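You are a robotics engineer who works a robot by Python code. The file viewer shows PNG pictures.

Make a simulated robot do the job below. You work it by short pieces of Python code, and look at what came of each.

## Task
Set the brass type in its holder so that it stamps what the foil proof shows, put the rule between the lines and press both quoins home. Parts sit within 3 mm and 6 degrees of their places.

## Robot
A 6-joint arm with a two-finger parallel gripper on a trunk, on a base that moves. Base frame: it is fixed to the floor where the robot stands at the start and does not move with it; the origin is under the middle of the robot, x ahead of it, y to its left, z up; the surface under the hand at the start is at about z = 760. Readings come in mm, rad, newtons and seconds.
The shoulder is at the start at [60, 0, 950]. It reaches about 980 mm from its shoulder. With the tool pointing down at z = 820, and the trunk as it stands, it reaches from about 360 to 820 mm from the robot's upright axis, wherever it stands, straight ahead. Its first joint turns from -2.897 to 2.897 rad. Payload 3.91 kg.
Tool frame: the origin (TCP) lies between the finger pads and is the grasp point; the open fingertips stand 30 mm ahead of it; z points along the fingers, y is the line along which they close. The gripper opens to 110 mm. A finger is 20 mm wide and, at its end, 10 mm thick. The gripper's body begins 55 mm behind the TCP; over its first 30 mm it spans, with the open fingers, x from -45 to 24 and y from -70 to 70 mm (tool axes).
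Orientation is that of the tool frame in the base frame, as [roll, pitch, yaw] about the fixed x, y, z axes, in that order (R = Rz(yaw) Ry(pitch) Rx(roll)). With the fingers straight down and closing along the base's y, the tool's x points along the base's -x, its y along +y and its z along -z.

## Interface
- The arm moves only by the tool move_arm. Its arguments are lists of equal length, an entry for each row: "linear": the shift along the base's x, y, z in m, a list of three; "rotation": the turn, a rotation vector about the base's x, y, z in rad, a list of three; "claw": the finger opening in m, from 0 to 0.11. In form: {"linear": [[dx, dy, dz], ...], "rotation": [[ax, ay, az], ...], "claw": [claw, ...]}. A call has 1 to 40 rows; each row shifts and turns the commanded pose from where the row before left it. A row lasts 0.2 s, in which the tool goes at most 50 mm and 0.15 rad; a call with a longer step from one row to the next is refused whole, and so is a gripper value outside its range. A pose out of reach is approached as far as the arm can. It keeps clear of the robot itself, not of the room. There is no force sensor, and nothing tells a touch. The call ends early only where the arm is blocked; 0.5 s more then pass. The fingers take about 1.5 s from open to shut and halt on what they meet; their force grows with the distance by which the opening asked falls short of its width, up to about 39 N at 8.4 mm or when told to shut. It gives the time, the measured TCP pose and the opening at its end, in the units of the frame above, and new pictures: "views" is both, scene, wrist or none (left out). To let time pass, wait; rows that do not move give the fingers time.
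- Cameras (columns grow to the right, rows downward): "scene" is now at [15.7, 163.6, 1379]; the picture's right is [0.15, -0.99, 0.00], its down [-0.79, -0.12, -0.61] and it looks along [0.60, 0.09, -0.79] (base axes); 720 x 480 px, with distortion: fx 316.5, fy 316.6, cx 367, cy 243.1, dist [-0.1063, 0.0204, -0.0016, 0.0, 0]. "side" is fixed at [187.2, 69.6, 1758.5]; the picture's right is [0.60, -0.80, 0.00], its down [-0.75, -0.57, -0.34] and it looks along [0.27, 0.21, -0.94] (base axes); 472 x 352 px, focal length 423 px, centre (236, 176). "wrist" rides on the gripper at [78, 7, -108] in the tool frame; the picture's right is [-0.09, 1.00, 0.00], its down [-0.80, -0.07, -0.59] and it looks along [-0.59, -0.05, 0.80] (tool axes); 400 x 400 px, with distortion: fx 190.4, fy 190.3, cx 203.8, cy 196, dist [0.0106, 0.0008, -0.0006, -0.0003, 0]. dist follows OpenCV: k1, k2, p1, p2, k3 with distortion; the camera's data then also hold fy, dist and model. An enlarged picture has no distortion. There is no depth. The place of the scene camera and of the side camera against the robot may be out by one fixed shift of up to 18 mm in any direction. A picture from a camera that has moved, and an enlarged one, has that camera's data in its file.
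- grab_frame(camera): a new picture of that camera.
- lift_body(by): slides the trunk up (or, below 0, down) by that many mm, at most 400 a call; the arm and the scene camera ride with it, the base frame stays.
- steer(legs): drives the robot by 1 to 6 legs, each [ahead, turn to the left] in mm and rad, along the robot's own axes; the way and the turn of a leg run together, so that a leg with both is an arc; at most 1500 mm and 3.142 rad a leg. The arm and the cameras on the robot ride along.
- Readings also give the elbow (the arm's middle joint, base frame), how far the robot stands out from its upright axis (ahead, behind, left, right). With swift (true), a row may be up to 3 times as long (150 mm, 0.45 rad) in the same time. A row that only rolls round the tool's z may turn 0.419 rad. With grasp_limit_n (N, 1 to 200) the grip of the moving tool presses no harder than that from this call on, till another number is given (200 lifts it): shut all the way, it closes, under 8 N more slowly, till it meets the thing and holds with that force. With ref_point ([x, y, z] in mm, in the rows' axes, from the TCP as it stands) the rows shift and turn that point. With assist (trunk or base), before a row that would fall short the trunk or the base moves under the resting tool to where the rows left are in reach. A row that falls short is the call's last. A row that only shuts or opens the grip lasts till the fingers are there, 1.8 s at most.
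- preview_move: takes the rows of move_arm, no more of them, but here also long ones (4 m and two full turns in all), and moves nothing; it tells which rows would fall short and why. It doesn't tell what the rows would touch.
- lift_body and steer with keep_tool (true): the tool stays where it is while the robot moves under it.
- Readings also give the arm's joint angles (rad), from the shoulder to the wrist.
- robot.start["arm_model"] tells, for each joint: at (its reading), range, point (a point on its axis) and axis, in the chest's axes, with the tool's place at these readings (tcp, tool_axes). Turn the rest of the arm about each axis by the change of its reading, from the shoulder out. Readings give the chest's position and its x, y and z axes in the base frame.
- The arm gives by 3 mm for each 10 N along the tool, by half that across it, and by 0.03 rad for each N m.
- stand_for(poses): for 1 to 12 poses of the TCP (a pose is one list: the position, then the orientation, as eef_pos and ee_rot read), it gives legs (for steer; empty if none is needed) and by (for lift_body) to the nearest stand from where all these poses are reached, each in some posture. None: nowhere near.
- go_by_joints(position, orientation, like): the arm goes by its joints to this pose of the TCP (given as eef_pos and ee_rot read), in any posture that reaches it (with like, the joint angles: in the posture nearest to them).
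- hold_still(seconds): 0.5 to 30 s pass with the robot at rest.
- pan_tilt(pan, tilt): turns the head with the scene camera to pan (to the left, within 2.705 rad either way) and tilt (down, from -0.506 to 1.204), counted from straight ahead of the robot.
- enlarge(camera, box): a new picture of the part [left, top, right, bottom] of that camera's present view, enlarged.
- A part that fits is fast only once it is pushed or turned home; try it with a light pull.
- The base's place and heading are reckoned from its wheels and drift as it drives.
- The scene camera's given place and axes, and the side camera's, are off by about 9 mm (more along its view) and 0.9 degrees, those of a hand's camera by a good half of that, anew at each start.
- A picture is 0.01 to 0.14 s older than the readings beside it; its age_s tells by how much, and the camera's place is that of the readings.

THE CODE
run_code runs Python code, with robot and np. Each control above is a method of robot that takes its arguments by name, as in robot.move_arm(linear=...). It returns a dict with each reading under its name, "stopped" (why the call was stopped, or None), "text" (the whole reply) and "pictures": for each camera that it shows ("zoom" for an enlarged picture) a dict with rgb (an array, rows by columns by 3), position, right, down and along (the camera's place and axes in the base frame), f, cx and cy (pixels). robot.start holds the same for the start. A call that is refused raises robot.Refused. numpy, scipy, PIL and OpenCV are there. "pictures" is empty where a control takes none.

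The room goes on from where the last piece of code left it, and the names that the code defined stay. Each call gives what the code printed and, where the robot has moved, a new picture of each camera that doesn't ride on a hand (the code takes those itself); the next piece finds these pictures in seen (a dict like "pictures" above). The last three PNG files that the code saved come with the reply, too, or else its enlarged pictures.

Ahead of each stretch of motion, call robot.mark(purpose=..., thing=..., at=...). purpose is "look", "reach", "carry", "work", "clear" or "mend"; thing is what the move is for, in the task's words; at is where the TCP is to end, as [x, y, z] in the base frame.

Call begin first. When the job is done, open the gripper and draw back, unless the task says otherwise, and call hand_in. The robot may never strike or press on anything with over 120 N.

Request:
begin()

```text
The code runs in /workdir/runs/start0.
t: 0.0
eef_pos: [411.9, -121.2, 1052.2]
ee_rot: [3.141, 0.0, 3.141]
finger_gap: 110.1
joint angles: [0.332, -0.063, 0.0, 1.993, 0.0, 1.211, -0.332]
elbow: [71.4, -2.8, 1352.6]
trunk travel left (down, up): [-375.0, 235.0]
robot x, y, heading: [1.1, -2.8, -0.001]
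stands out: [461.0, 260.0, 263.0, 263.0]
chest position: [0.6, -0.1, 949.6]
chest axes: [[1.0, 0.0, 0.0], [0.0, 1.0, 0.0], [0.0, 0.0, 1.0]]
head pan, tilt: [0.147, 0.918]
at 0 s; pictures: scene, side
```

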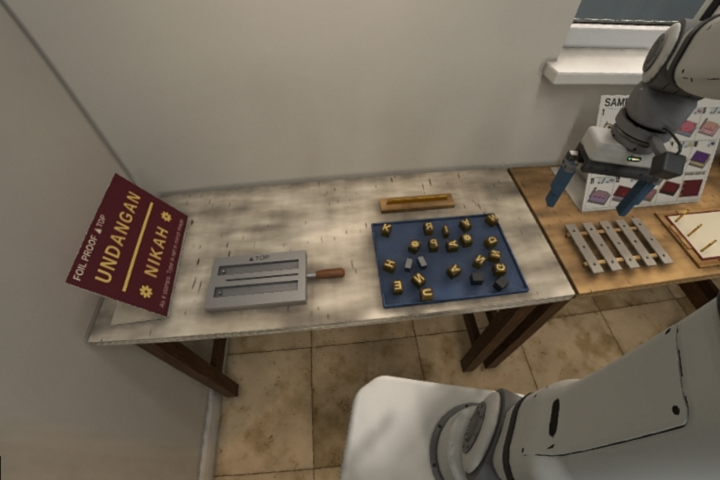

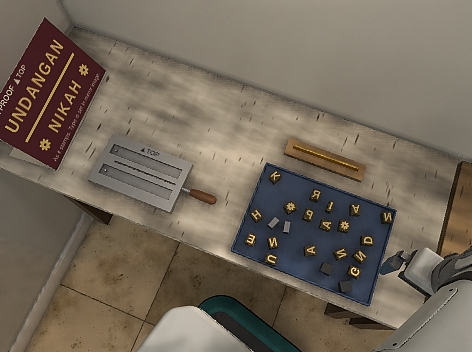

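```python
print(robot.start.keys())
for k,v in robot.start.items():
    if k not in('pictures',): print(k, v)
from PIL import Image
def sv(p,name): Image.fromarray(p['rgb']).save(name)
for cam,box,n in [('scene',[55,165,215,325],'a'),('scene',[195,225,355,335],'b'),('scene',[365,185,540,315],'c')]:
    r=robot.enlarge(camera=cam,box=box)
    p=r['pictures']['zoom']; print({k:v for k,v in p.items() if k!='rgb'}, p['rgb'].shape)
    sv(p,n+'.png')
```

```text
dict_keys(['stopped', 'text', 't', 'eef_pos', 'ee_rot', 'finger_gap', 'joint angles', 'elbow', 'trunk travel left (down, up)', 'robot x, y, heading', 'stands out', 'chest position', 'chest axes', 'head pan, tilt', 'pictures', 'arm_model'])
stopped None
text t: 0.0
eef_pos: [411.9, -121.2, 1052.2]
ee_rot: [3.141, 0.0, 3.141]
finger_gap: 110.1
joint angles: [0.332, -0.063, 0.0, 1.993, 0.0, 1.211, -0.332]
elbow: [71.4, -2.8, 1352.6]
trunk travel left (down, up): [-375.0, 235.0]
robot x, y, heading: [1.1, -2.8, -0.001]
stands out: [461.0, 260.0, 263.0, 263.0]
chest position: [0.6, -0.1, 949.6]
chest axes: [[1.0, 0.0, 0.0], [0.0, 1.0, 0.0], [0.0, 0.0, 1.0]]
head pan, tilt: [0.147, 0.918]
t 0.0
eef_pos [411.9, -121.2, 1052.2]
ee_rot [3.141, 0.0, 3.141]
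finger_gap 110.1
joint angles [0.332, -0.063, 0.0, 1.993, 0.0, 1.211, -0.332]
elbow [71.4, -2.8, 1352.6]
trunk travel left (down, up) [-375.0, 235.0]
robot x, y, heading [1.1, -2.8, -0.001]
stands out [461.0, 260.0, 263.0, 263.0]
chest position [0.6, -0.1, 949.6]
chest axes [[1.0, 0.0, 0.0], [0.0, 1.0, 0.0], [0.0, 0.0, 1.0]]
head pan, tilt [0.147, 0.918]
arm_model {'at': [0.33231, -0.06301, 0.0, 1.99282, -0.00017, 1.21178, -0.33231], 'range': [[-2.86234, 2.86234], [-1.46608, 2.05949], [0.0, 0.0], [0.03491, 2.56563], [-2.86234, 2.86234], [-2.00713, 2.00713], [-3.00197, 3.00197]], 'point': [[60.0, 0.0, -159.8], [60.0, 0.0, 0.2], [52.8, 2.4, 119.9], [71.8, -4.1, 401.7], [189.2, -44.6, 395.5], [411.8, -121.4, 307.1], [411.8, -121.4, 237.1]], 'axis': [[0.0, 0.0, -1.0], [0.3262, 0.9453, 0.0], [0.0, 0.0, 0.0], [0.3262, 0.9453, 0.0], [0.885, -0.3054, -0.3514], [0.3261, 0.9453, -0.0001], [0.0, 0.0, -1.0]], 'slides': [False, False, False, False, False, False, False], 'tcp': [411.8, -121.4, 102.1], 'tool_axes': [[-1.0, 0.0, 0.0], [0.0, 1.0, 0.0], [0.0, 0.0, -1.0]]}
{'position': array([  15.7,  163.6, 1379. ]), 'right': array([ 0.1457, -0.9893,  0.    ]), 'down': array([-0.7865, -0.1158, -0.6067]), 'along': array([ 0.6002,  0.0884, -0.7949]), 'f': 855.7, 'cx': 1041.7, 'cy': 232.9, 'age_s': 0.05} (482, 720, 3)
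{'position': array([  15.7,  163.6, 1379. ]), 'right': array([ 0.1457, -0.9893,  0.    ]), 'down': array([-0.7865, -0.1158, -0.6067]), 'along': array([ 0.6002,  0.0884, -0.7949]), 'f': 1332.0, 'cx': 762.8, 'cy': 77.7, 'age_s': 0.05} (482, 720, 3)
{'position': array([  15.7,  163.6, 1379. ]), 'right': array([ 0.1457, -0.9893,  0.    ]), 'down': array([-0.7865, -0.1158, -0.6067]), 'along': array([ 0.6002,  0.0884, -0.7949]), 'f': 1131.5, 'cx': 42.0, 'cy': 214.2, 'age_s': 0.05} (482, 720, 3)
at 0 s; pictures: a.png, b.png, c.png
```

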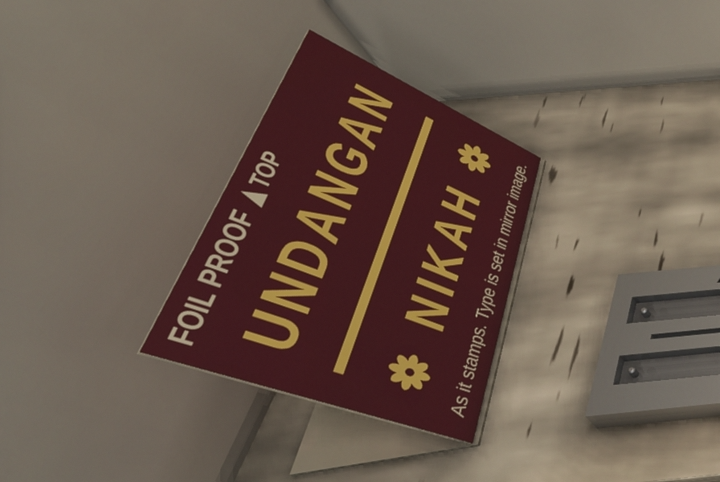

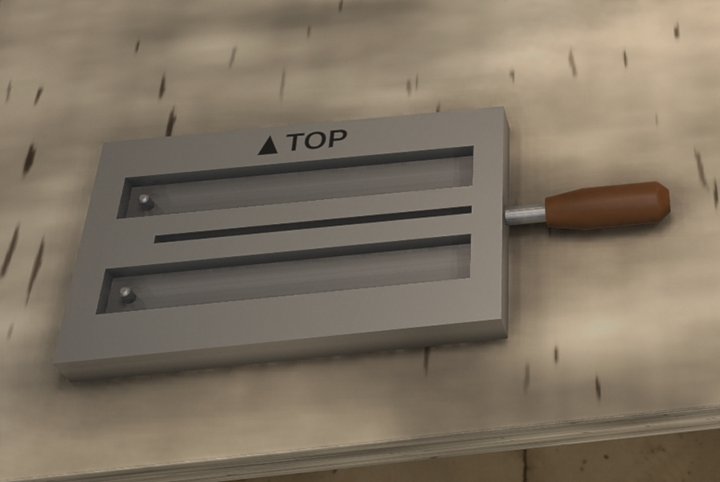

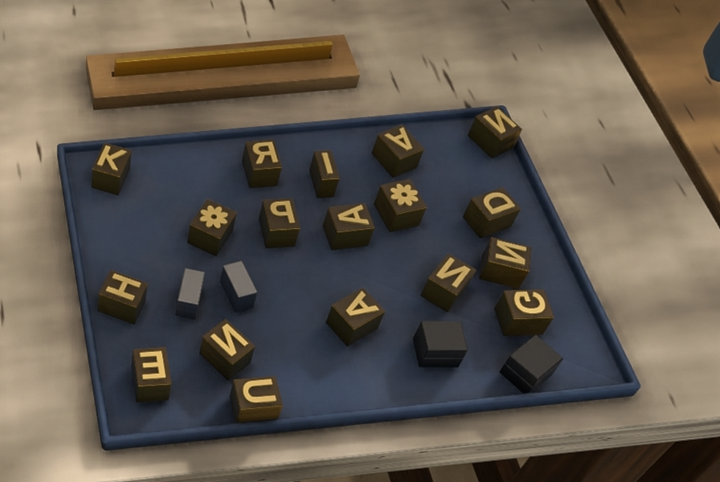

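```python
Z={}
for cam,box,n in [('side',[225,150,405,310],'a'),('side',[80,120,225,230],'b'),('side',[275,125,375,195],'c')]:
    r=robot.enlarge(camera=cam,box=box)
    p=r['pictures']['zoom']; print({k:v for k,v in p.items() if k!='rgb'}, p['rgb'].shape)
    Z[n]=p
    sv(p,n+'.png')
for k,p in robot.start['pictures'].items(): print(k,{k:v for k,v in p.items() if k!='rgb'})
```

```text
{'position': array([ 187.2,   69.6, 1758.5]), 'right': array([ 0.6016, -0.7988,  0.    ]), 'down': array([-0.7504, -0.5651, -0.343 ]), 'along': array([ 0.274 ,  0.2063, -0.9393]), 'f': 930.3, 'cx': 62.2, 'cy': 57.2, 'age_s': 0.023} (352, 472, 3)
{'position': array([ 187.2,   69.6, 1758.5]), 'right': array([ 0.6016, -0.7988,  0.    ]), 'down': array([-0.7504, -0.5651, -0.343 ]), 'along': array([ 0.274 ,  0.2063, -0.9393]), 'f': 1353.1, 'cx': 503.2, 'cy': 179.2, 'age_s': 0.023} (352, 472, 3)
{'position': array([ 187.2,   69.6, 1758.5]), 'right': array([ 0.6016, -0.7988,  0.    ]), 'down': array([-0.7504, -0.5651, -0.343 ]), 'along': array([ 0.274 ,  0.2063, -0.9393]), 'f': 1995.9, 'cx': -184.1, 'cy': 251.5, 'age_s': 0.023} (352, 472, 3)
scene {'position': array([  15.7,  163.6, 1379. ]), 'right': array([ 0.1457, -0.9893,  0.    ]), 'down': array([-0.7865, -0.1158, -0.6067]), 'along': array([ 0.6002,  0.0884, -0.7949]), 'f': 316.5, 'cx': 367.0, 'cy': 243.1, 'fy': 316.6, 'dist': array([-0.1063,  0.0204, -0.0016,  0.    ,  0.    ]), 'model': 'radial', 'age_s': 0.05}
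wrist {'position': array([ 333.1, -114.1, 1158.4]), 'right': array([8.730e-02, 9.961e-01, 9.000e-04]), 'down': array([ 0.8018, -0.0709,  0.5934]), 'along': array([ 0.5912, -0.0511, -0.8049]), 'f': 190.4, 'cx': 203.8, 'cy': 196.0, 'fy': 190.3, 'dist': array([ 0.0106,  0.0008, -0.0006, -0.0003,  0.    ]), 'model': 'radial', 'age_s': 0.036}
side {'position': array([ 187.2,   69.6, 1758.5]), 'right': array([ 0.6016, -0.7988,  0.    ]), 'down': array([-0.7504, -0.5651, -0.343 ]), 'along': array([ 0.274 ,  0.2063, -0.9393]), 'f': 422.9, 'cx': 236.0, 'cy': 176.0, 'age_s': 0.023}
at 0 s; pictures: a.png, b.png, c.png
```

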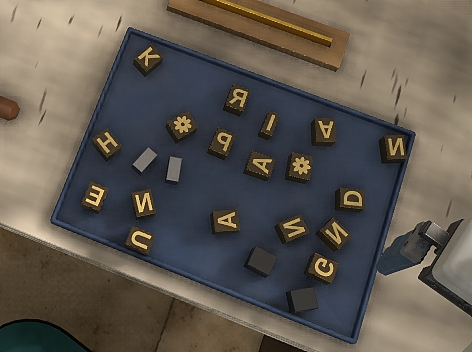

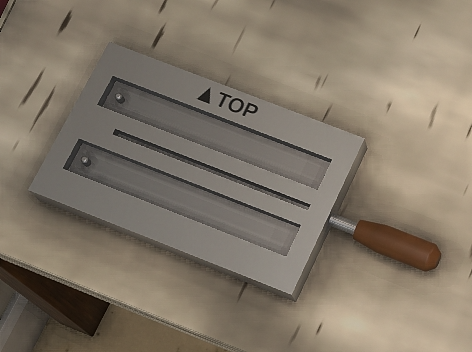

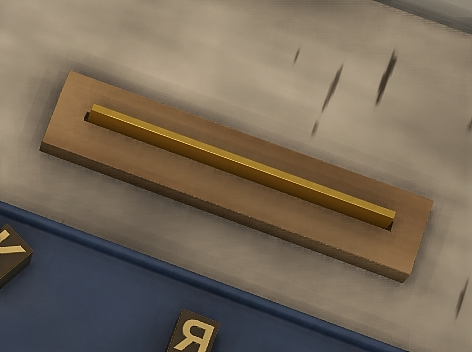

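```python
for cam,box,n in [('scene',[372,245,452,305],'a'),('scene',[440,240,530,300],'b'),('scene',[400,208,505,262],'c')]:
    r=robot.enlarge(camera=cam,box=box)
    p=r['pictures']['zoom']; print({k:v for k,v in p.items() if k in('f','cx','cy')}, p['rgb'].shape)
    Z['s'+n]=p
    sv(p,n+'.png')
```

```text
{'f': 2509.5, 'cx': -1.0, 'cy': -15.2} (482, 720, 3)
{'f': 2398.1, 'cx': -556.2, 'cy': 29.0} (482, 720, 3)
{'f': 2112.1, 'cx': -220.8, 'cy': 295.4} (482, 720, 3)
at 0 s; pictures: a.png, b.png, c.png
```

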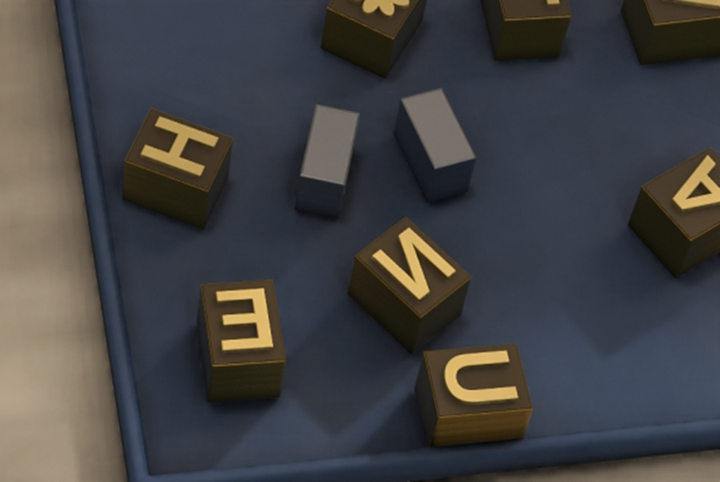

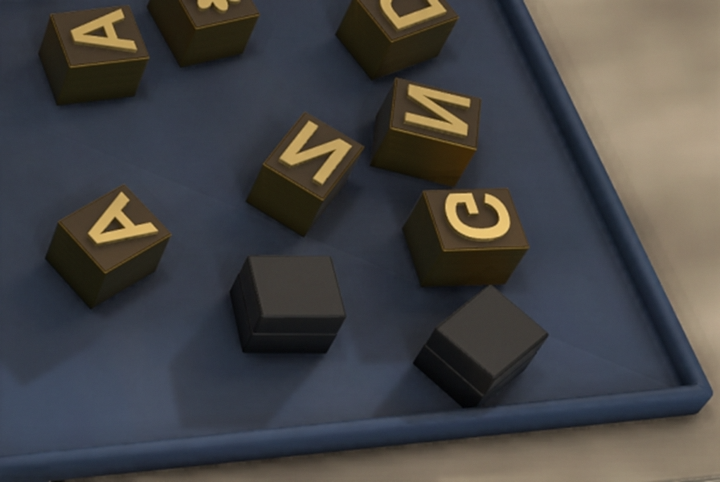

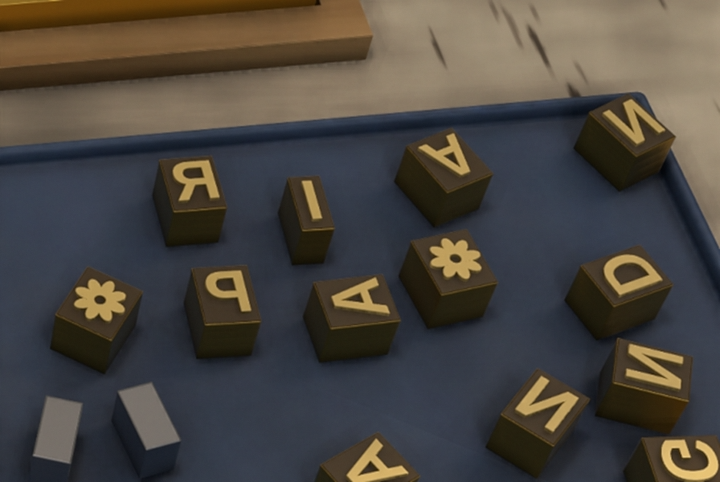

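```python
import cv2
from scipy.spatial.transform import Rotation as Rot
from scipy.optimize import least_squares
def camR(p): return np.array([p['right'],p['down'],p['along']]).T  # cam->base
def Kd(p):
    K=np.array([[p['f'],0,p['cx']],[0,p.get('fy',p['f']),p['cy']],[0,0,1.]])
    return K,np.array(p.get('dist',np.zeros(5)),float)
def orth(R):
    u,s,v=np.linalg.svd(R); return u@v
def ray(p,uv):
    K,d=Kd(p)
    n=cv2.undistortPoints(np.array(uv,float).reshape(-1,1,2),K,d).reshape(-1,2)
    v=np.c_[n,np.ones(len(n))]@orth(camR(p)).T
    return v/np.linalg.norm(v,axis=1,keepdims=True)
def onz(p,uv,z):
    v=ray(p,uv); o=np.array(p['position'])
    return o+v*((z-o[2])/v[:,2])[:,None]
def proj(p,X):
    X=np.array(X,float).reshape(-1,3); K,d=Kd(p)
    c=(X-np.array(p['position']))@orth(camR(p))
    x=c[:,0]/c[:,2]; y=c[:,1]/c[:,2]; r2=x*x+y*y
    k=1+d[0]*r2+d[1]*r2*r2+d[4]*r2**3
    xd=x*k+2*d[2]*x*y+d[3]*(r2+2*x*x); yd=y*k+d[2]*(r2+2*y*y)+2*d[3]*x*y
    return np.c_[K[0,0]*xd+K[0,2],K[1,1]*yd+K[1,2]]
def tri(obs):
    A=np.zeros((3,3));b=np.zeros(3);L=[]
    for p,uv in obs:
        v=ray(p,uv)[0];o=np.array(p['position']);M=np.eye(3)-np.outer(v,v);A+=M;b+=M@o;L.append((M,o))
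    X=np.linalg.solve(A,b)
    return X,[round(float(np.linalg.norm(M@(X-o))),2) for M,o in L]
def ortho(ps,z,x0,x1,y0,y1,s):
    # image: up = +x, left=+y ; s px/mm
    if isinstance(ps,dict): ps=[ps]
    H=int((x1-x0)*s);W=int((y1-y0)*s)
    xs=x1-(np.arange(H))/s; ys=y1-(np.arange(W))/s
    X,Y=np.meshgrid(xs,ys,indexing='ij')
    P=np.c_[X.ravel(),Y.ravel(),np.full(X.size,z)]
    out=np.zeros((H,W,3),np.uint8);best=np.zeros((H,W))
    for p in ps:
        uv=proj(p,P).astype(np.float32).reshape(H,W,2)
        h,w=p['rgb'].shape[:2]
        m=np.minimum(np.minimum(uv[...,0],w-1-uv[...,0]),np.minimum(uv[...,1],h-1-uv[...,1]))
        im=cv2.remap(np.ascontiguousarray(p['rgb']),uv[...,0],uv[...,1],cv2.INTER_CUBIC)
        k=m>best; out[k]=im[k]; best[k]=m[k]
    return out
def grid(im,x0,x1,y0,y1,s,step=20):
    im=im.copy()
    for x in np.arange(np.ceil(x0/step)*step,x1,step):
        r=int(round((x1-x)*s)); cv2.line(im,(0,r),(8,r),(0,255,0),1); cv2.putText(im,str(int(x)),(10,r+4),0,0.35,(0,255,0),1)
    for y in np.arange(np.ceil(y0/step)*step,y1,step):
        c=int(round((y1-y)*s)); cv2.line(im,(c,0),(c,8),(0,255,0),1); cv2.putText(im,str(int(y)),(c-10,20),0,0.35,(0,255,0),1)
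    return im
def zoom(cam,box):
    return robot.enlarge(camera=cam,box=[int(b) for b in box])['pictures']['zoom']
S0=robot.start['pictures']
# rough triangulation
print(tri([(S0['scene'],[386,229]),(S0['side'],[275,177])]))
print(tri([(S0['scene'],[398,286]),(S0['side'],[250,241])]))
print(tri([(S0['scene'],[492,217]),(S0['side'],[388,217])]))
print(tri([(S0['scene'],[222,270]),(S0['side'],[117,150])]))
SC=[zoom('scene',[x,y,x+120,y+80]) for x in (365,430) for y in (185,235)]
SD=[zoom('side',[x,y,x+79,y+59]) for x in (222,275,328) for y in (130,175,220,255)]
SCH=[zoom('scene',[x,240,x+120,320]) for x in (195,240)]
SDH=[zoom('side',[x,y,x+79,y+59]) for x in (80,145) for y in (125,165)]
a=ortho(SC,785,340,640,-180,160,3); Image.fromarray(grid(a,340,640,-180,160,3)).save('a.png')
a=ortho(SD,785,340,640,-180,160,3); Image.fromarray(grid(a,340,640,-180,160,3)).save('b.png')
sv(S0['wrist'],'c.png')
```

```text
(array([529.54526673, 199.09760216, 769.94449693]), [8.67, 8.67])
(array([359.45536134, 153.72067864, 789.24799179]), [7.05, 7.05])
(array([605.83418874, -73.1993891 , 776.13234375]), [6.59, 6.59])
(array([352.98717267, 567.89747673, 760.2659821 ]), [7.6, 7.6])
at 0 s; pictures: a.png, b.png, c.png
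```

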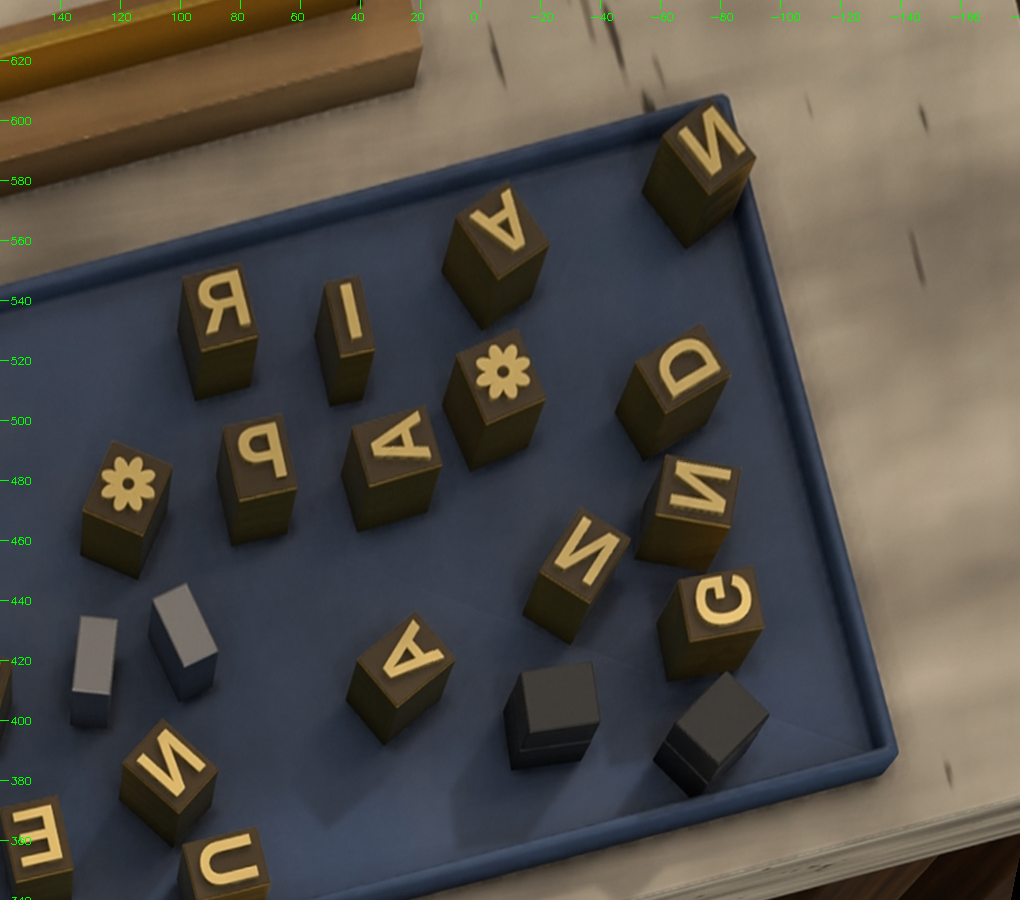

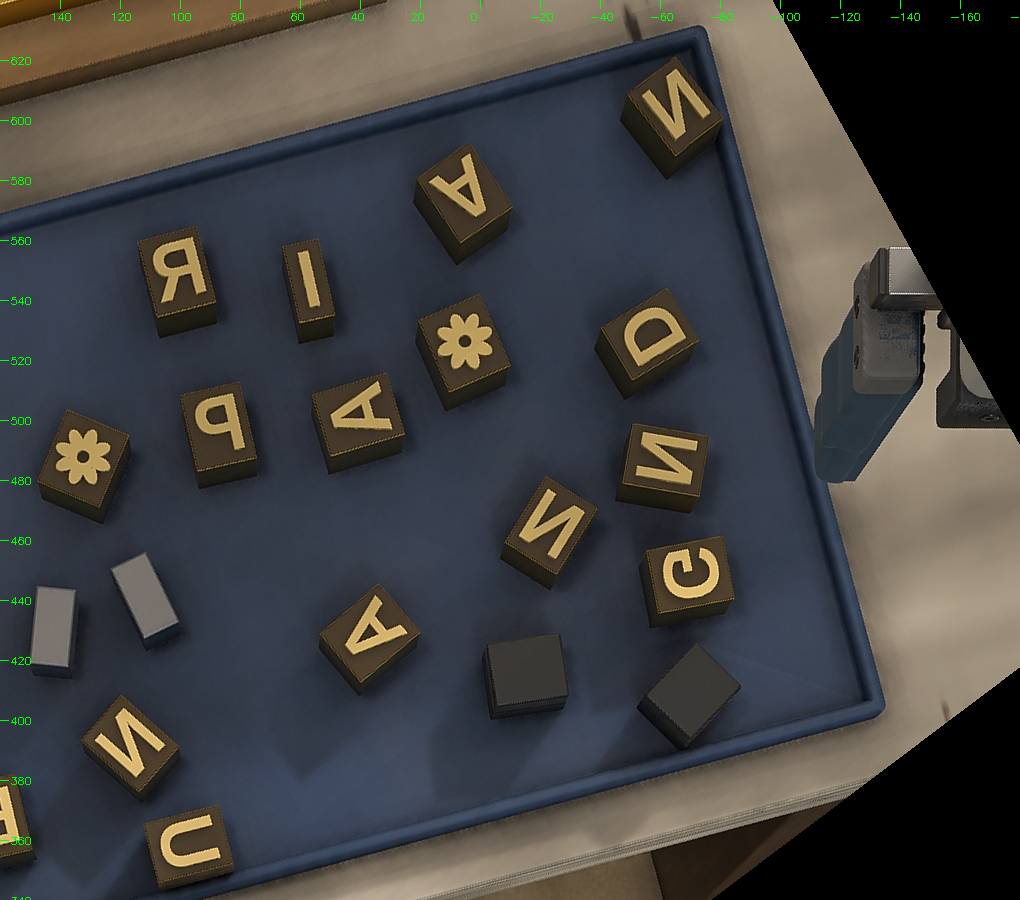

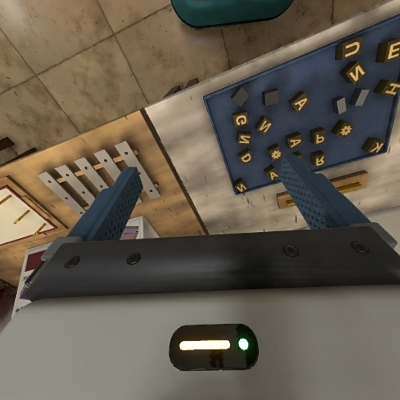

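```python
a=ortho(SCH,778,260,480,270,620,3); Image.fromarray(grid(a,260,480,270,620,3)).save('a.png')
a=ortho(SDH,778,260,480,270,620,3); Image.fromarray(grid(a,260,480,270,620,3)).save('b.png')
W0=[zoom('wrist',[x,y,x+67,y+67]) for x in (215,275,333) for y in (20,80,140)]
print({k:v for k,v in W0[0].items() if k!='rgb'},W0[0]['rgb'].shape)
a=ortho(W0,785,320,660,-140,220,3); Image.fromarray(grid(a,320,660,-140,220,3)).save('c.png')
```

```text
{'position': array([ 333.1, -114.1, 1158.4]), 'right': array([8.730e-02, 9.961e-01, 9.000e-04]), 'down': array([ 0.8018, -0.0709,  0.5934]), 'along': array([ 0.5912, -0.0511, -0.8049]), 'f': 1142.9, 'cx': -66.7, 'cy': 1047.6, 'age_s': 0.036} (400, 400, 3)
at 0 s; pictures: a.png, b.png, c.png
```

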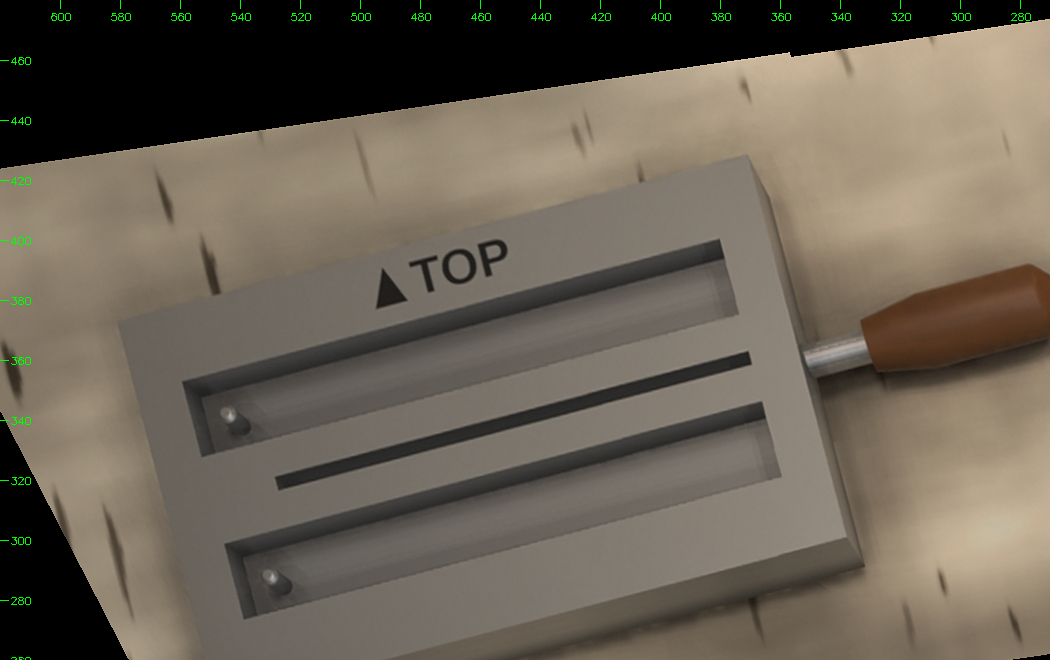

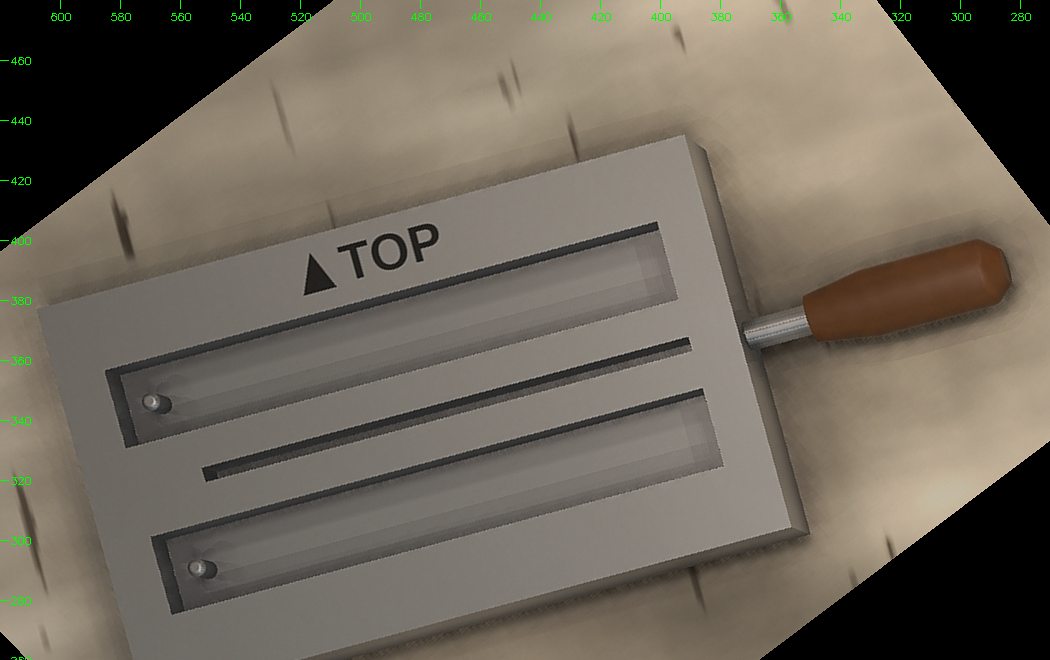

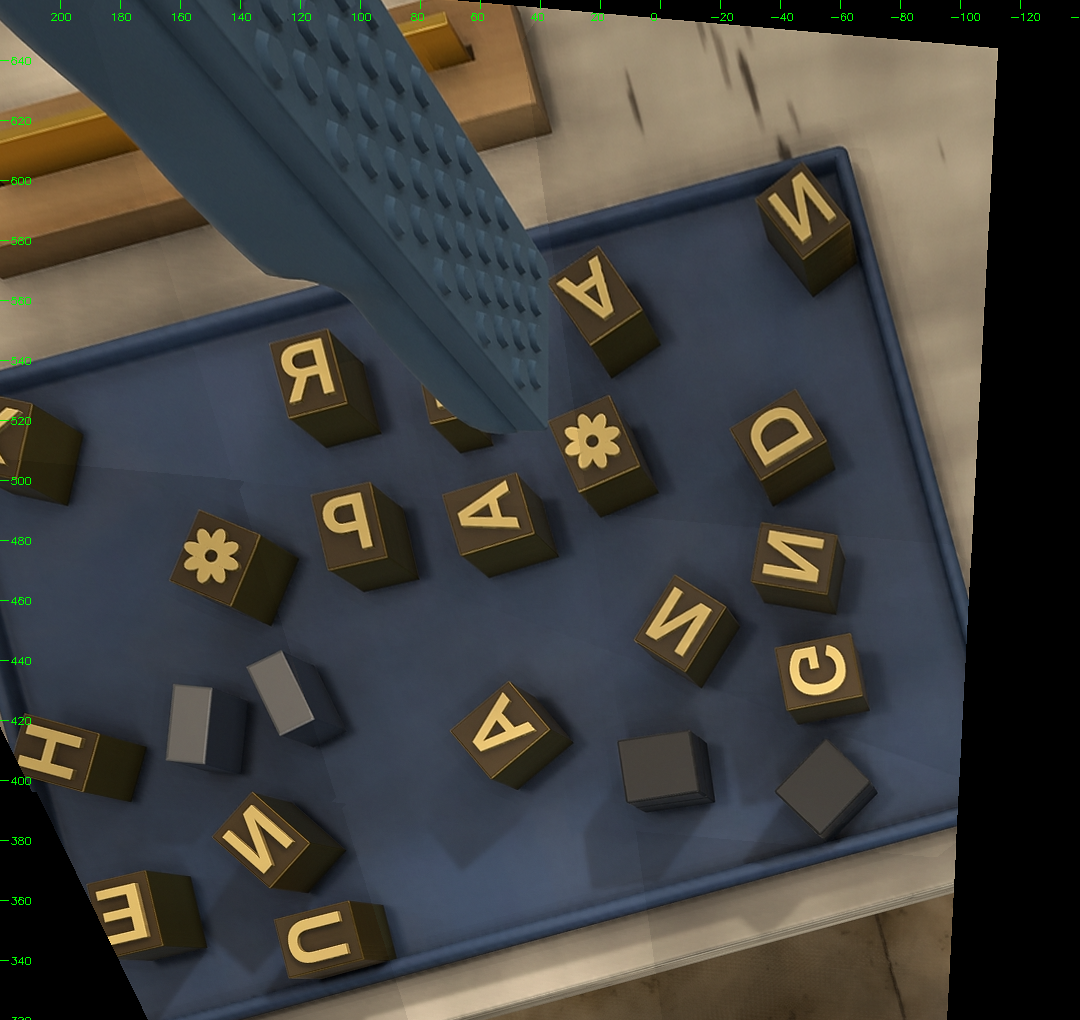

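```python
F_sc=zoom('scene',[535,140,655,220]); F_sd=zoom('side',[370,225,449,284])
F_w=[zoom('wrist',[90,145,157,212]),zoom('wrist',[260,140,327,207])]
up=lambda im,k: cv2.resize(im,None,fx=k,fy=k,interpolation=cv2.INTER_CUBIC)
Image.fromarray(up(F_sc['rgb'],1.5)).save('a.png');Image.fromarray(up(F_sd['rgb'],2)).save('b.png')
Image.fromarray(up(np.hstack([p['rgb'] for p in F_w]),1.5)).save('c.png')
def toolR(r): return Rot.from_euler('xyz',r['ee_rot']).as_matrix()
T0=np.array(robot.start['eef_pos']);R0=toolR(robot.start)
pts=np.array([[x,y,30] for y in(-55,55) for x in (-10,10)])@R0.T+T0
print(proj(F_sc,pts)*1.5,proj(F_sd,pts)*2,proj(F_w[0],pts[:2])*1.5,proj(F_w[1],pts[2:])*1.5+[600,0])
```

```text
[[585.263837   569.89491042]
 [617.52068328 639.10944962]
 [ 41.29891457 515.80289844]
 [ 59.7356747  582.34850741]] [[ 816.3768207   956.17854395]
 [ 748.45697608 1076.39655175]
 [ 132.4235023   476.86304945]
 [  61.44761627  589.67736731]] [[457.43548726 402.00569017]
 [394.95607    219.32960181]] [[690.228781   362.22850443]
 [717.55031152 165.84671584]]
at 0 s; pictures: a.png, b.png, c.png
```

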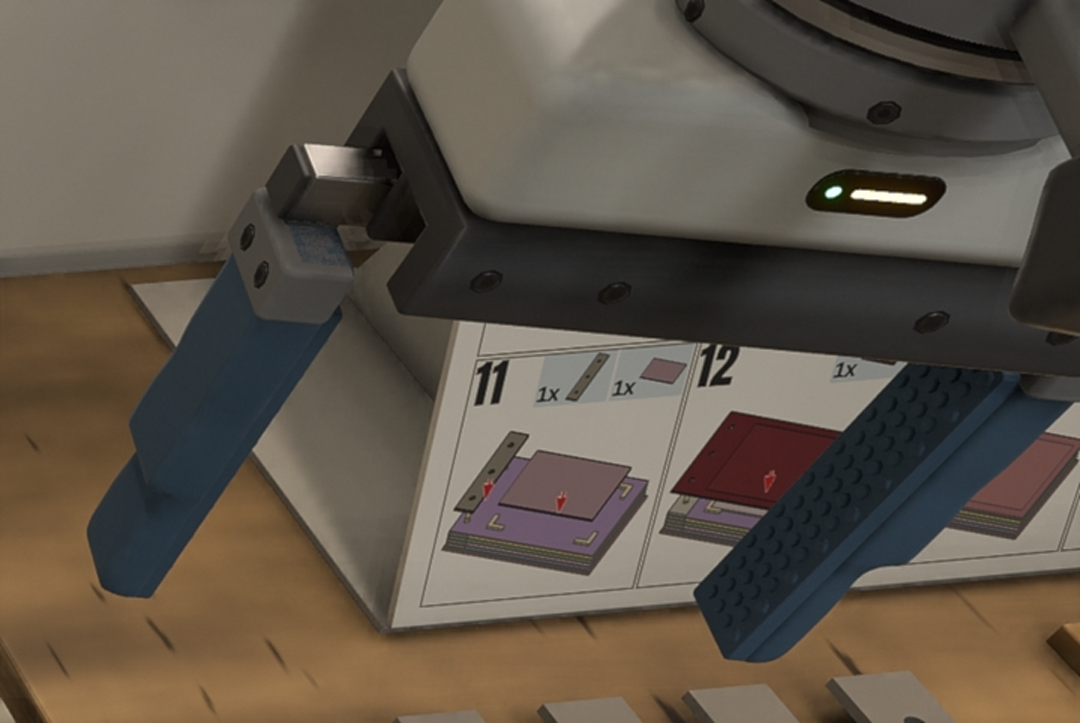

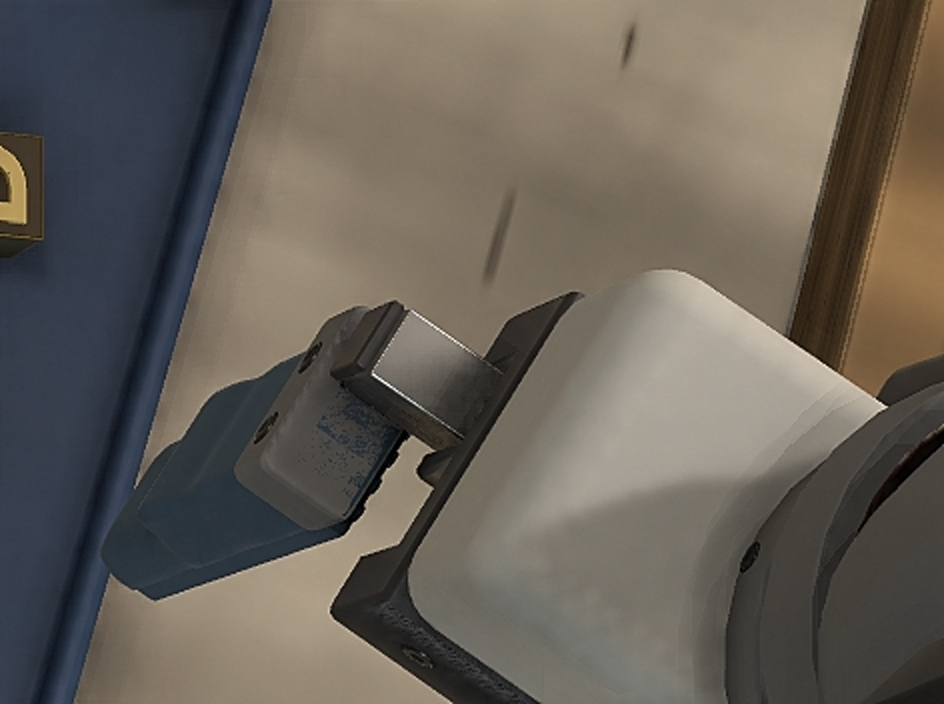

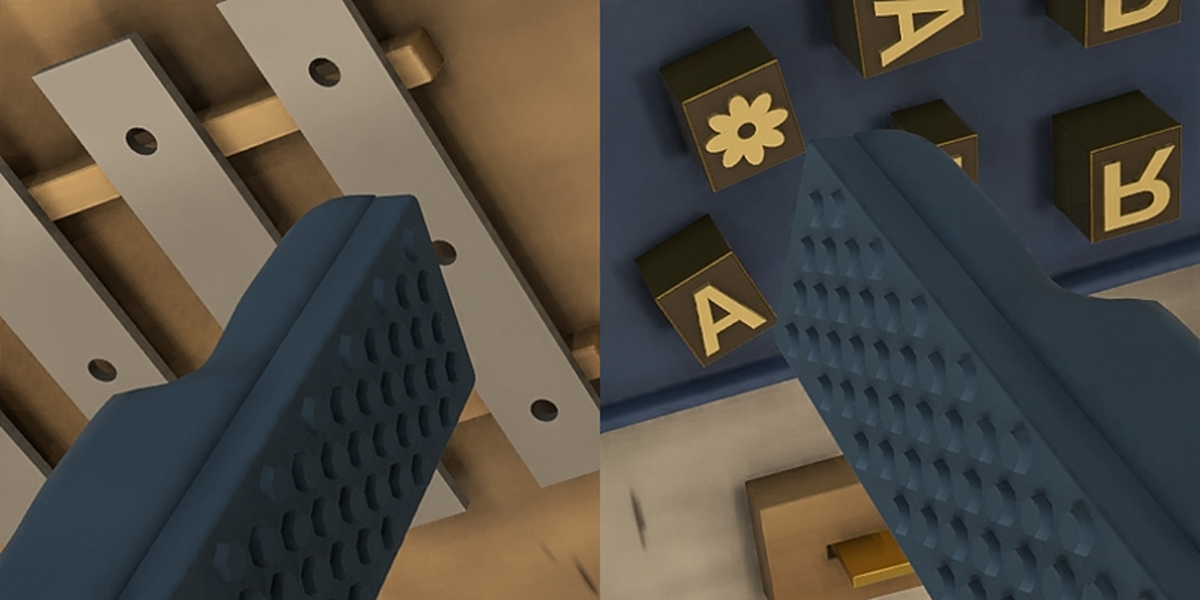

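```python
SC=SC+[zoom('scene',[350,y,470,y+80]) for y in (200,240)]
W0=W0+[zoom('wrist',[x,y,x+67,y+67]) for x in (245,305) for y in (50,110)]+[zoom('wrist',[333,110,400,177])]
def glyphs(im,x1,y1,s,thr=None):
    f=im.astype(float); v=f[...,0]*0.5+f[...,1]*0.5
    yel=(f[...,0]-f[...,2])
    m=((v>135)&(yel>65)).astype(np.uint8)
    m=cv2.morphologyEx(m,cv2.MORPH_OPEN,np.ones((3,3),np.uint8))
    n,lab,st,c=cv2.connectedComponentsWithStats(m)
    out=[]
    for i in range(1,n):
        a=st[i,4]/s/s
        if 30<a<260 and max(st[i,2:4])/s<30: out.append((x1-c[i,1]/s,y1-c[i,0]/s,a))
    return np.array(out),m
for nm,ps in (('sc',SC),('sd',SD),('w',W0)):
    a=ortho(ps,785,320,640,-120,250,5)
    g,m=glyphs(a,640,250,5); print(nm);print(np.round(g,1))
    if nm=='sd': Image.fromarray(grid(cv2.resize(a,None,fx=.7,fy=.7,interpolation=cv2.INTER_AREA),320,640,-120,250,3.5)).save('a.png')
G_w=[zoom('wrist',[40,225,160,300]),zoom('wrist',[265,215,385,290]),zoom('wrist',[200,310,267,377])]
Image.fromarray(up(np.hstack([p['rgb'] for p in G_w]),1)).save('b.png')
```

```text
sc
[[593.2 -77.2 149.5]
 [565.9  -7.6 125.2]
 [540.5  85.5 152.9]
 [536.5  43.1  59.4]
 [520.1 191.  136.3]
 [518.3 -68.8 153.1]
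 [516.3  -7.5 192.6]
 [493.2  26.6 123.3]
 [491.2  72.1 123.8]
 [479.  117.3 189.8]
 [477.8 -73.4 156. ]
 [456.5 -35.5 156.9]
 [440.1 -80.9 155.1]
 [422.1  23.6 131.1]
 [415.  170.8 142. ]
 [385.9 103.1 166.1]
 [361.8 146.6 150.7]
 [353.   84.8 136.8]]
sd
[[605.5 -65.2 155.5]
 [577.3   5.6 130. ]
 [551.1 100.5 162. ]
 [547.2  57.2  62.5]
 [530.  208.3 144. ]
 [528.6 -57.2 158.4]
 [526.4   5.2 200.4]
 [502.8  39.8 130.9]
 [500.6  86.4 131.6]
 [487.9 132.5 198.2]
 [487.4 -62.1 160.5]
 [465.5 -23.8 161.2]
 [448.9 -70.  156. ]
 [430.1  36.1 134.1]
 [422.2 186.4 150.1]
 [392.7 116.9 166.9]
 [367.9 161.  153. ]
 [359.1  97.8 139. ]]
w
[[628.   53.5 195.5]
 [591.2 -47.1 155.2]
 [563.4  23.1 129.7]
 [537.6 117.7 166.2]
 [516.6 225.5 146.8]
 [515.4 -39.3 156.4]
 [513.3  22.9 204.1]
 [489.9  57.4 134.6]
 [487.5 103.7 131.3]
 [474.9 149.7 198.6]
 [474.8 -44.3 163.5]
 [453.   -6.1 166. ]
 [436.6 -52.2 157.7]
 [417.7  53.6 136.8]
 [409.7 203.7 148.5]
 [380.5 134.1 174.4]
 [355.8 178.3 151. ]
 [347.  115.3 140.2]]
at 0 s; pictures: a.png, b.png
```

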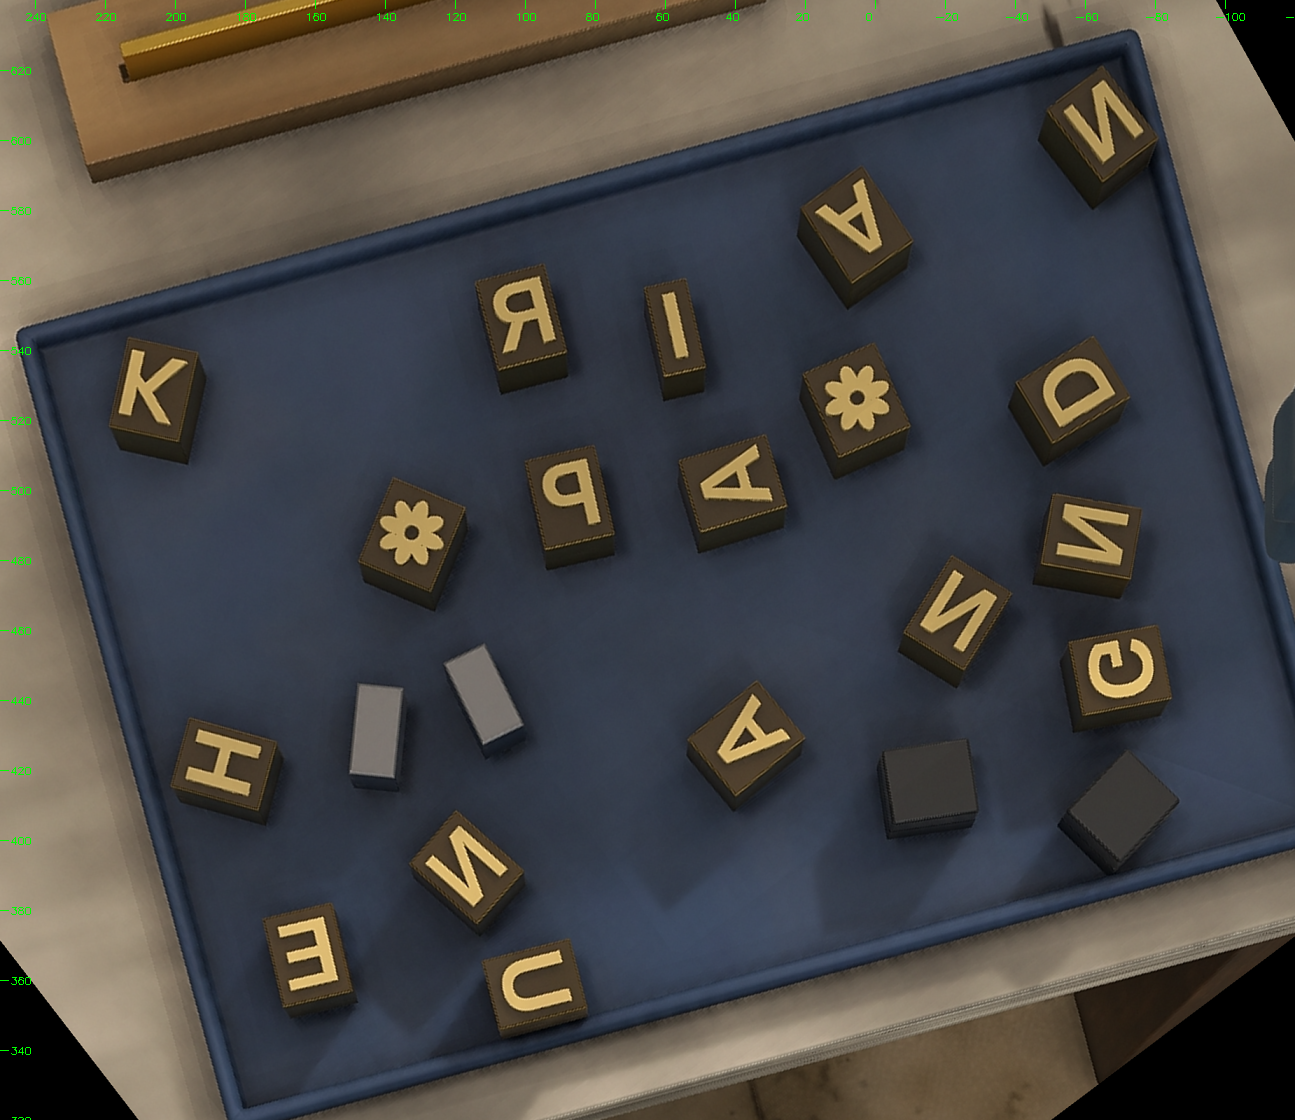

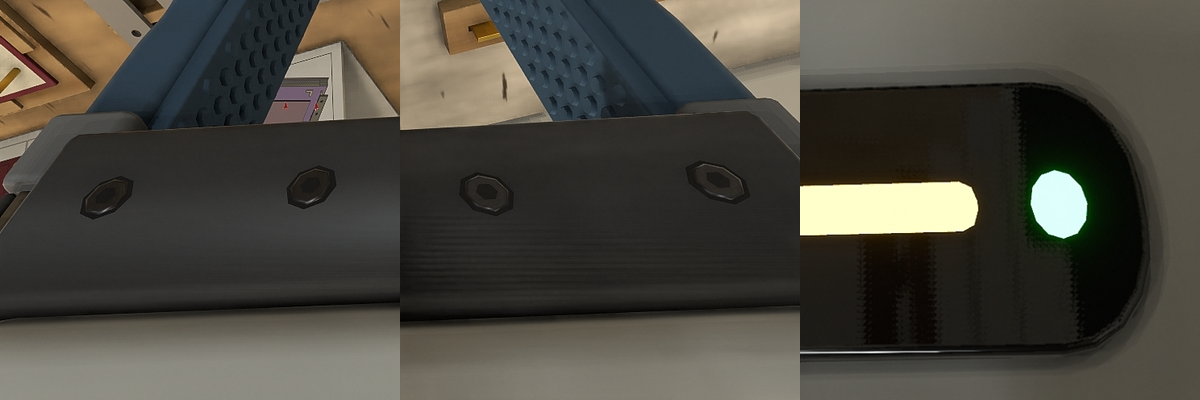

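```python
names=['N1','A1','R','I','K','D','F1','A2','P','F2','N2','N3','G','A3','H','N4','E','U']
OBS=[]   # dict(cam,pose,pos,R,n(xy),pt,sig)
POSES={}
def addpose(key,r,wp=None):
    POSES[key]=dict(T=np.array(r['eef_pos'],float),R=toolR(r),gap=r['finger_gap'])
    if wp is not None: POSES[key]['R']=orth(camR(wp))@Rtc.T
Rtc=R0.T@orth(camR(S0['wrist'])); ptc=R0.T@(np.array(S0['wrist']['position'])-T0)
print(Rtc.T,ptc)
addpose(0,robot.start,S0['wrist'])
def nrm(p,uv):
    K,d=Kd(p); return cv2.undistortPoints(np.array(uv,float).reshape(-1,1,2),K,d).reshape(2)
def addpx(cam,pose,p,uv,pt,sig):
    OBS.append(dict(cam=cam,pose=pose,pos=np.array(p['position'],float),R=orth(camR(p)),n=nrm(p,uv),pt=pt,sig=sig/p['f']))
def addX(cam,pose,p,X,pt,sigmm,raw=None):
    c=(np.array(X)-p['position'])@orth(camR(p)); q=raw or p
    OBS.append(dict(cam=cam,pose=pose,pos=np.array(q['position'],float),R=orth(camR(q)),n=c[:2]/c[2],pt=pt,sig=sigmm/c[2]))
PTS={}
for cam,ps in (('scene',SC),('side',SD),('wrist',W0)):
    g,m=glyphs(ortho(ps,785,320,640,-120,250,5),640,250,5)
    nn=names
    if cam=='wrist': g=g[1:]; nn=[n for n in names if n!='I']
    for n,q in zip(nn,g):
        if cam=='wrist' and n in('K',): pass
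        addX(cam,0,ps[0],[q[0],q[1],785],'g'+n,0.2); PTS['g'+n]=np.array([q[0],q[1],785.])
hs=[(183,381),(721,239),(739,314),(202,457),(275,477),(749,351),(752,364),(279,490),(224,544),(763,401),(781,476),(244,619),(119,323),(748,155),(847,537)]
hd=[(105,370),(657,222),(678,299),(125,447),(202,468),(689,337),(692,350),(206,481),(151,537),(703,389),(723,466),(171,614),(38,310),(685,135),(791,528)]
for i,(a,b) in enumerate(zip(hs,hd)):
    addX('scene',0,SCH[0],[480-a[1]/3,620-a[0]/3,778],'h%d'%i,0.35)
    addX('side',0,SDH[0],[480-b[1]/3,620-b[0]/3,778],'h%d'%i,0.35); PTS['h%d'%i]=np.array([480-b[1]/3,620-b[0]/3,778])
dn=lambda uv,k:(np.array(uv,float)+.5)/k-.5
for uv,pt,s in [((486,281),'t_so+',1),((615,292),'t_si+',1),((932,321),'t_si-',1),((833,191),'t_led',1),((695,593),'t_p--',2),((724,657),'t_p+-',2),((152,596),'t_p++',2)]:
    addpx('scene',0,F_sc,dn(uv,1.5),pt,s)
for uv,pt,s in [((417,658),'t_so+',1),((155,599),'t_p++',2)]: addpx('side',0,F_sd,dn(uv,2),pt,s)
for p,uv,pt,s in [(G_w[0],(106.5,197),'t_so-',2),(G_w[0],(311,187),'t_si-',2),(G_w[1],(87,193),'t_si+',2),(G_w[1],(317.5,181.5),'t_so+',2),(G_w[2],(259,204),'t_led',2),
   (F_w[0],dn((415,197),1.5),'t_p+-',2),(F_w[0],dn((475,380),1.5),'t_p--',2),(F_w[1],dn((208,141),1.5),'t_p++',2),(F_w[1],dn((176,338),1.5),'t_p-+',2)]:
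    addpx('wrist',0,p,uv,pt,s)
TP0=dict(sx=22,sz=-60,so=45,si=25,lx=24,ly=12,lz=-90,pw=9,pd=0,pz=30)
TPs=dict(sx=20,sz=20,so=20,si=20,lx=20,ly=20,lz=20,pw=2,pd=1.5,pz=1)
CAL={c:np.zeros(6) for c in('scene','side','wrist')}; TP=dict(TP0); PC={}
ZG={'g':785.,'h':778.}
def toolpt(n,tp,gap):
    sg=lambda c:1 if c=='+' else -1
    if n=='t_led': return np.array([tp['lx'],tp['ly'],tp['lz']])
    if n[2]=='s': return np.array([tp['sx'],sg(n[4])*tp[n[2:4]],tp['sz']])
    return np.array([sg(n[3])*tp['pw'],sg(n[4])*(gap/2+tp['pd']),tp['pz']])
rv=lambda v: cv2.Rodrigues(np.array(v,float))[0]
PSIG=(0.3,0.001)
def BA(verbose=True):
    global TP
    pk=sorted({o['pt'] for o in OBS if not o['pt'].startswith('t_')}); ks=list(POSES); tk=list(TP0); zk=list(ZG)
    x0=np.concatenate([CAL[c] for c in('scene','side','wrist')]+[[TP[k] for k in tk]]+[[ZG[k] for k in zk]]+[PC.get(k,np.zeros(6)) for k in ks]+[PTS[k] for k in pk])
    def unpack(x):
        cal=dict(scene=x[0:6],side=x[6:12],wrist=x[12:18]);i=18
        tp=dict(zip(tk,x[i:i+len(tk)]));i+=len(tk)
        zg=dict(zip(zk,x[i:i+len(zk)]));i+=len(zk)
        pc=dict(zip(ks,x[i:i+6*len(ks)].reshape(-1,6)));i+=6*len(ks)
        return cal,tp,zg,pc,dict(zip(pk,x[i:].reshape(-1,3)))
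    groups={}
    for o in OBS: groups.setdefault((o['cam'],o['pose']),[]).append(o)
    GN={k:(np.array([o['n'] for o in v]),np.array([o['sig'] for o in v])[:,None]) for k,v in groups.items()}
    def res(x,det=False):
        cal,tp,zg,pc,P=unpack(x); out=[];D={}
        for (cam,pose),os_ in groups.items():
            o=os_[0];c=cal[cam];ps=POSES[pose];dR=rv(pc[pose][3:]);T=ps['T']+pc[pose][:3];R=dR@ps['R']
            pos=o['pos']+o['R']@c[:3];Rc=o['R']@rv(c[3:])
            if cam=='wrist': pos=T+dR@(pos-ps['T']);Rc=dR@Rc
            X=np.array([T+R@toolpt(q['pt'],tp,ps['gap']) if q['pt'][:2]=='t_' else P[q['pt']] for q in os_])
            cc=(X-pos)@Rc; n,s=GN[(cam,pose)]; e=(cc[:,:2]/cc[:,2:]-n)
            out.append((e/s).ravel()); D[(cam,pose)]=[(q['pt'],np.round(a*z,2)) for q,a,z in zip(os_,e,cc[:,2])]
        if det: return D
        for c,sp,sr in(('scene',12,.012),('side',12,.012),('wrist',3.5,.007)): out+= [cal[c][:3]/sp,cal[c][3:]/sr]
        out.append([(tp[k]-TP0[k])/TPs[k] for k in tk])
        for k in ks: out+=[pc[k][:3]/PSIG[0],pc[k][3:]/PSIG[1]]
        out.append([(P[k][2]-zg[k[0]])/0.15 for k in pk if k[0] in zg])
        return np.concatenate(out)
    s=least_squares(res,x0,x_scale='jac',loss='soft_l1',f_scale=2.0,max_nfev=60)
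    cal,tp,zg,pc,P=unpack(s.x); CAL.update(cal);TP=tp;ZG.update(zg);PC.update(pc);PTS.update(P)
    C=np.linalg.pinv(s.jac.T@s.jac); sd=unpack(np.sqrt(np.diag(C)))
    if verbose:
        np.set_printoptions(suppress=True,precision=4,linewidth=160)
        print('cost',s.cost,len(s.fun))
        for c in cal: print(c,cal[c],'sd',sd[0][c])
        print({k:round(v,2) for k,v in tp.items()},zg,sd[2])
        for k in ks: print('pose',k,pc[k])
        for k in ('gD','gU','h0'): print(k,P[k],sd[4][k])
        for k,v in res(s.x,True).items(): 
            e=np.array([a for _,a in v]); print(k,len(e),'rms',np.round(np.sqrt((e**2).mean()),3),[(n,a) for n,a in v if np.abs(a).max()>0.6])
BA()
```

```text
[[-8.67576510e-02  9.96229391e-01 -3.31662552e-04]
 [-8.01826647e-01 -7.00254567e-02 -5.93439520e-01]
 [-5.91225117e-01 -5.12194829e-02  8.04878516e-01]] [  78.804194      7.11623622 -106.19580119]
cost 12.162474873898102 269
scene [-14.9645  -2.3143  -6.3678  -0.0013  -0.0129  -0.0052] sd [4.3027 1.494  5.8569 0.0016 0.0018 0.0018]
side [-5.1828 -7.5289 13.6279 -0.0116 -0.0063 -0.0011] sd [3.6192 2.9887 8.154  0.0022 0.0016 0.0022]
wrist [-4.408   1.2723  4.6985 -0.0028 -0.0011 -0.003 ] sd [0.2081 0.6727 1.863  0.002  0.0016 0.0015]
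{'sx': np.float64(23.38), 'sz': np.float64(-64.86), 'so': np.float64(46.37), 'si': np.float64(25.45), 'lx': np.float64(24.69), 'ly': np.float64(6.61), 'lz': np.float64(-89.03), 'pw': np.float64(9.56), 'pd': np.float64(1.2), 'pz': np.float64(29.8)} {'g': np.float64(785.4874690610543), 'h': np.float64(779.3325569709774)} {'g': np.float64(3.2408422146891045), 'h': np.float64(3.4053534169661916)}
pose 0 [-0.0012 -0.0143  0.0015 -0.0003 -0.0001 -0.    ]
gD [518.1132 -45.4329 785.4724] [1.5237 1.0212 3.2438]
gU [350.8638 106.8492 785.507 ] [1.0315 2.7179 3.2415]
h0 [346.5516 586.437  779.331 ] [1.7862 8.403  3.4085]
('scene', 0) 40 rms 0.116 []
('side', 0) 35 rms 0.075 []
('wrist', 0) 26 rms 0.051 []
at 0 s; pictures: none, as the robot has not moved
```

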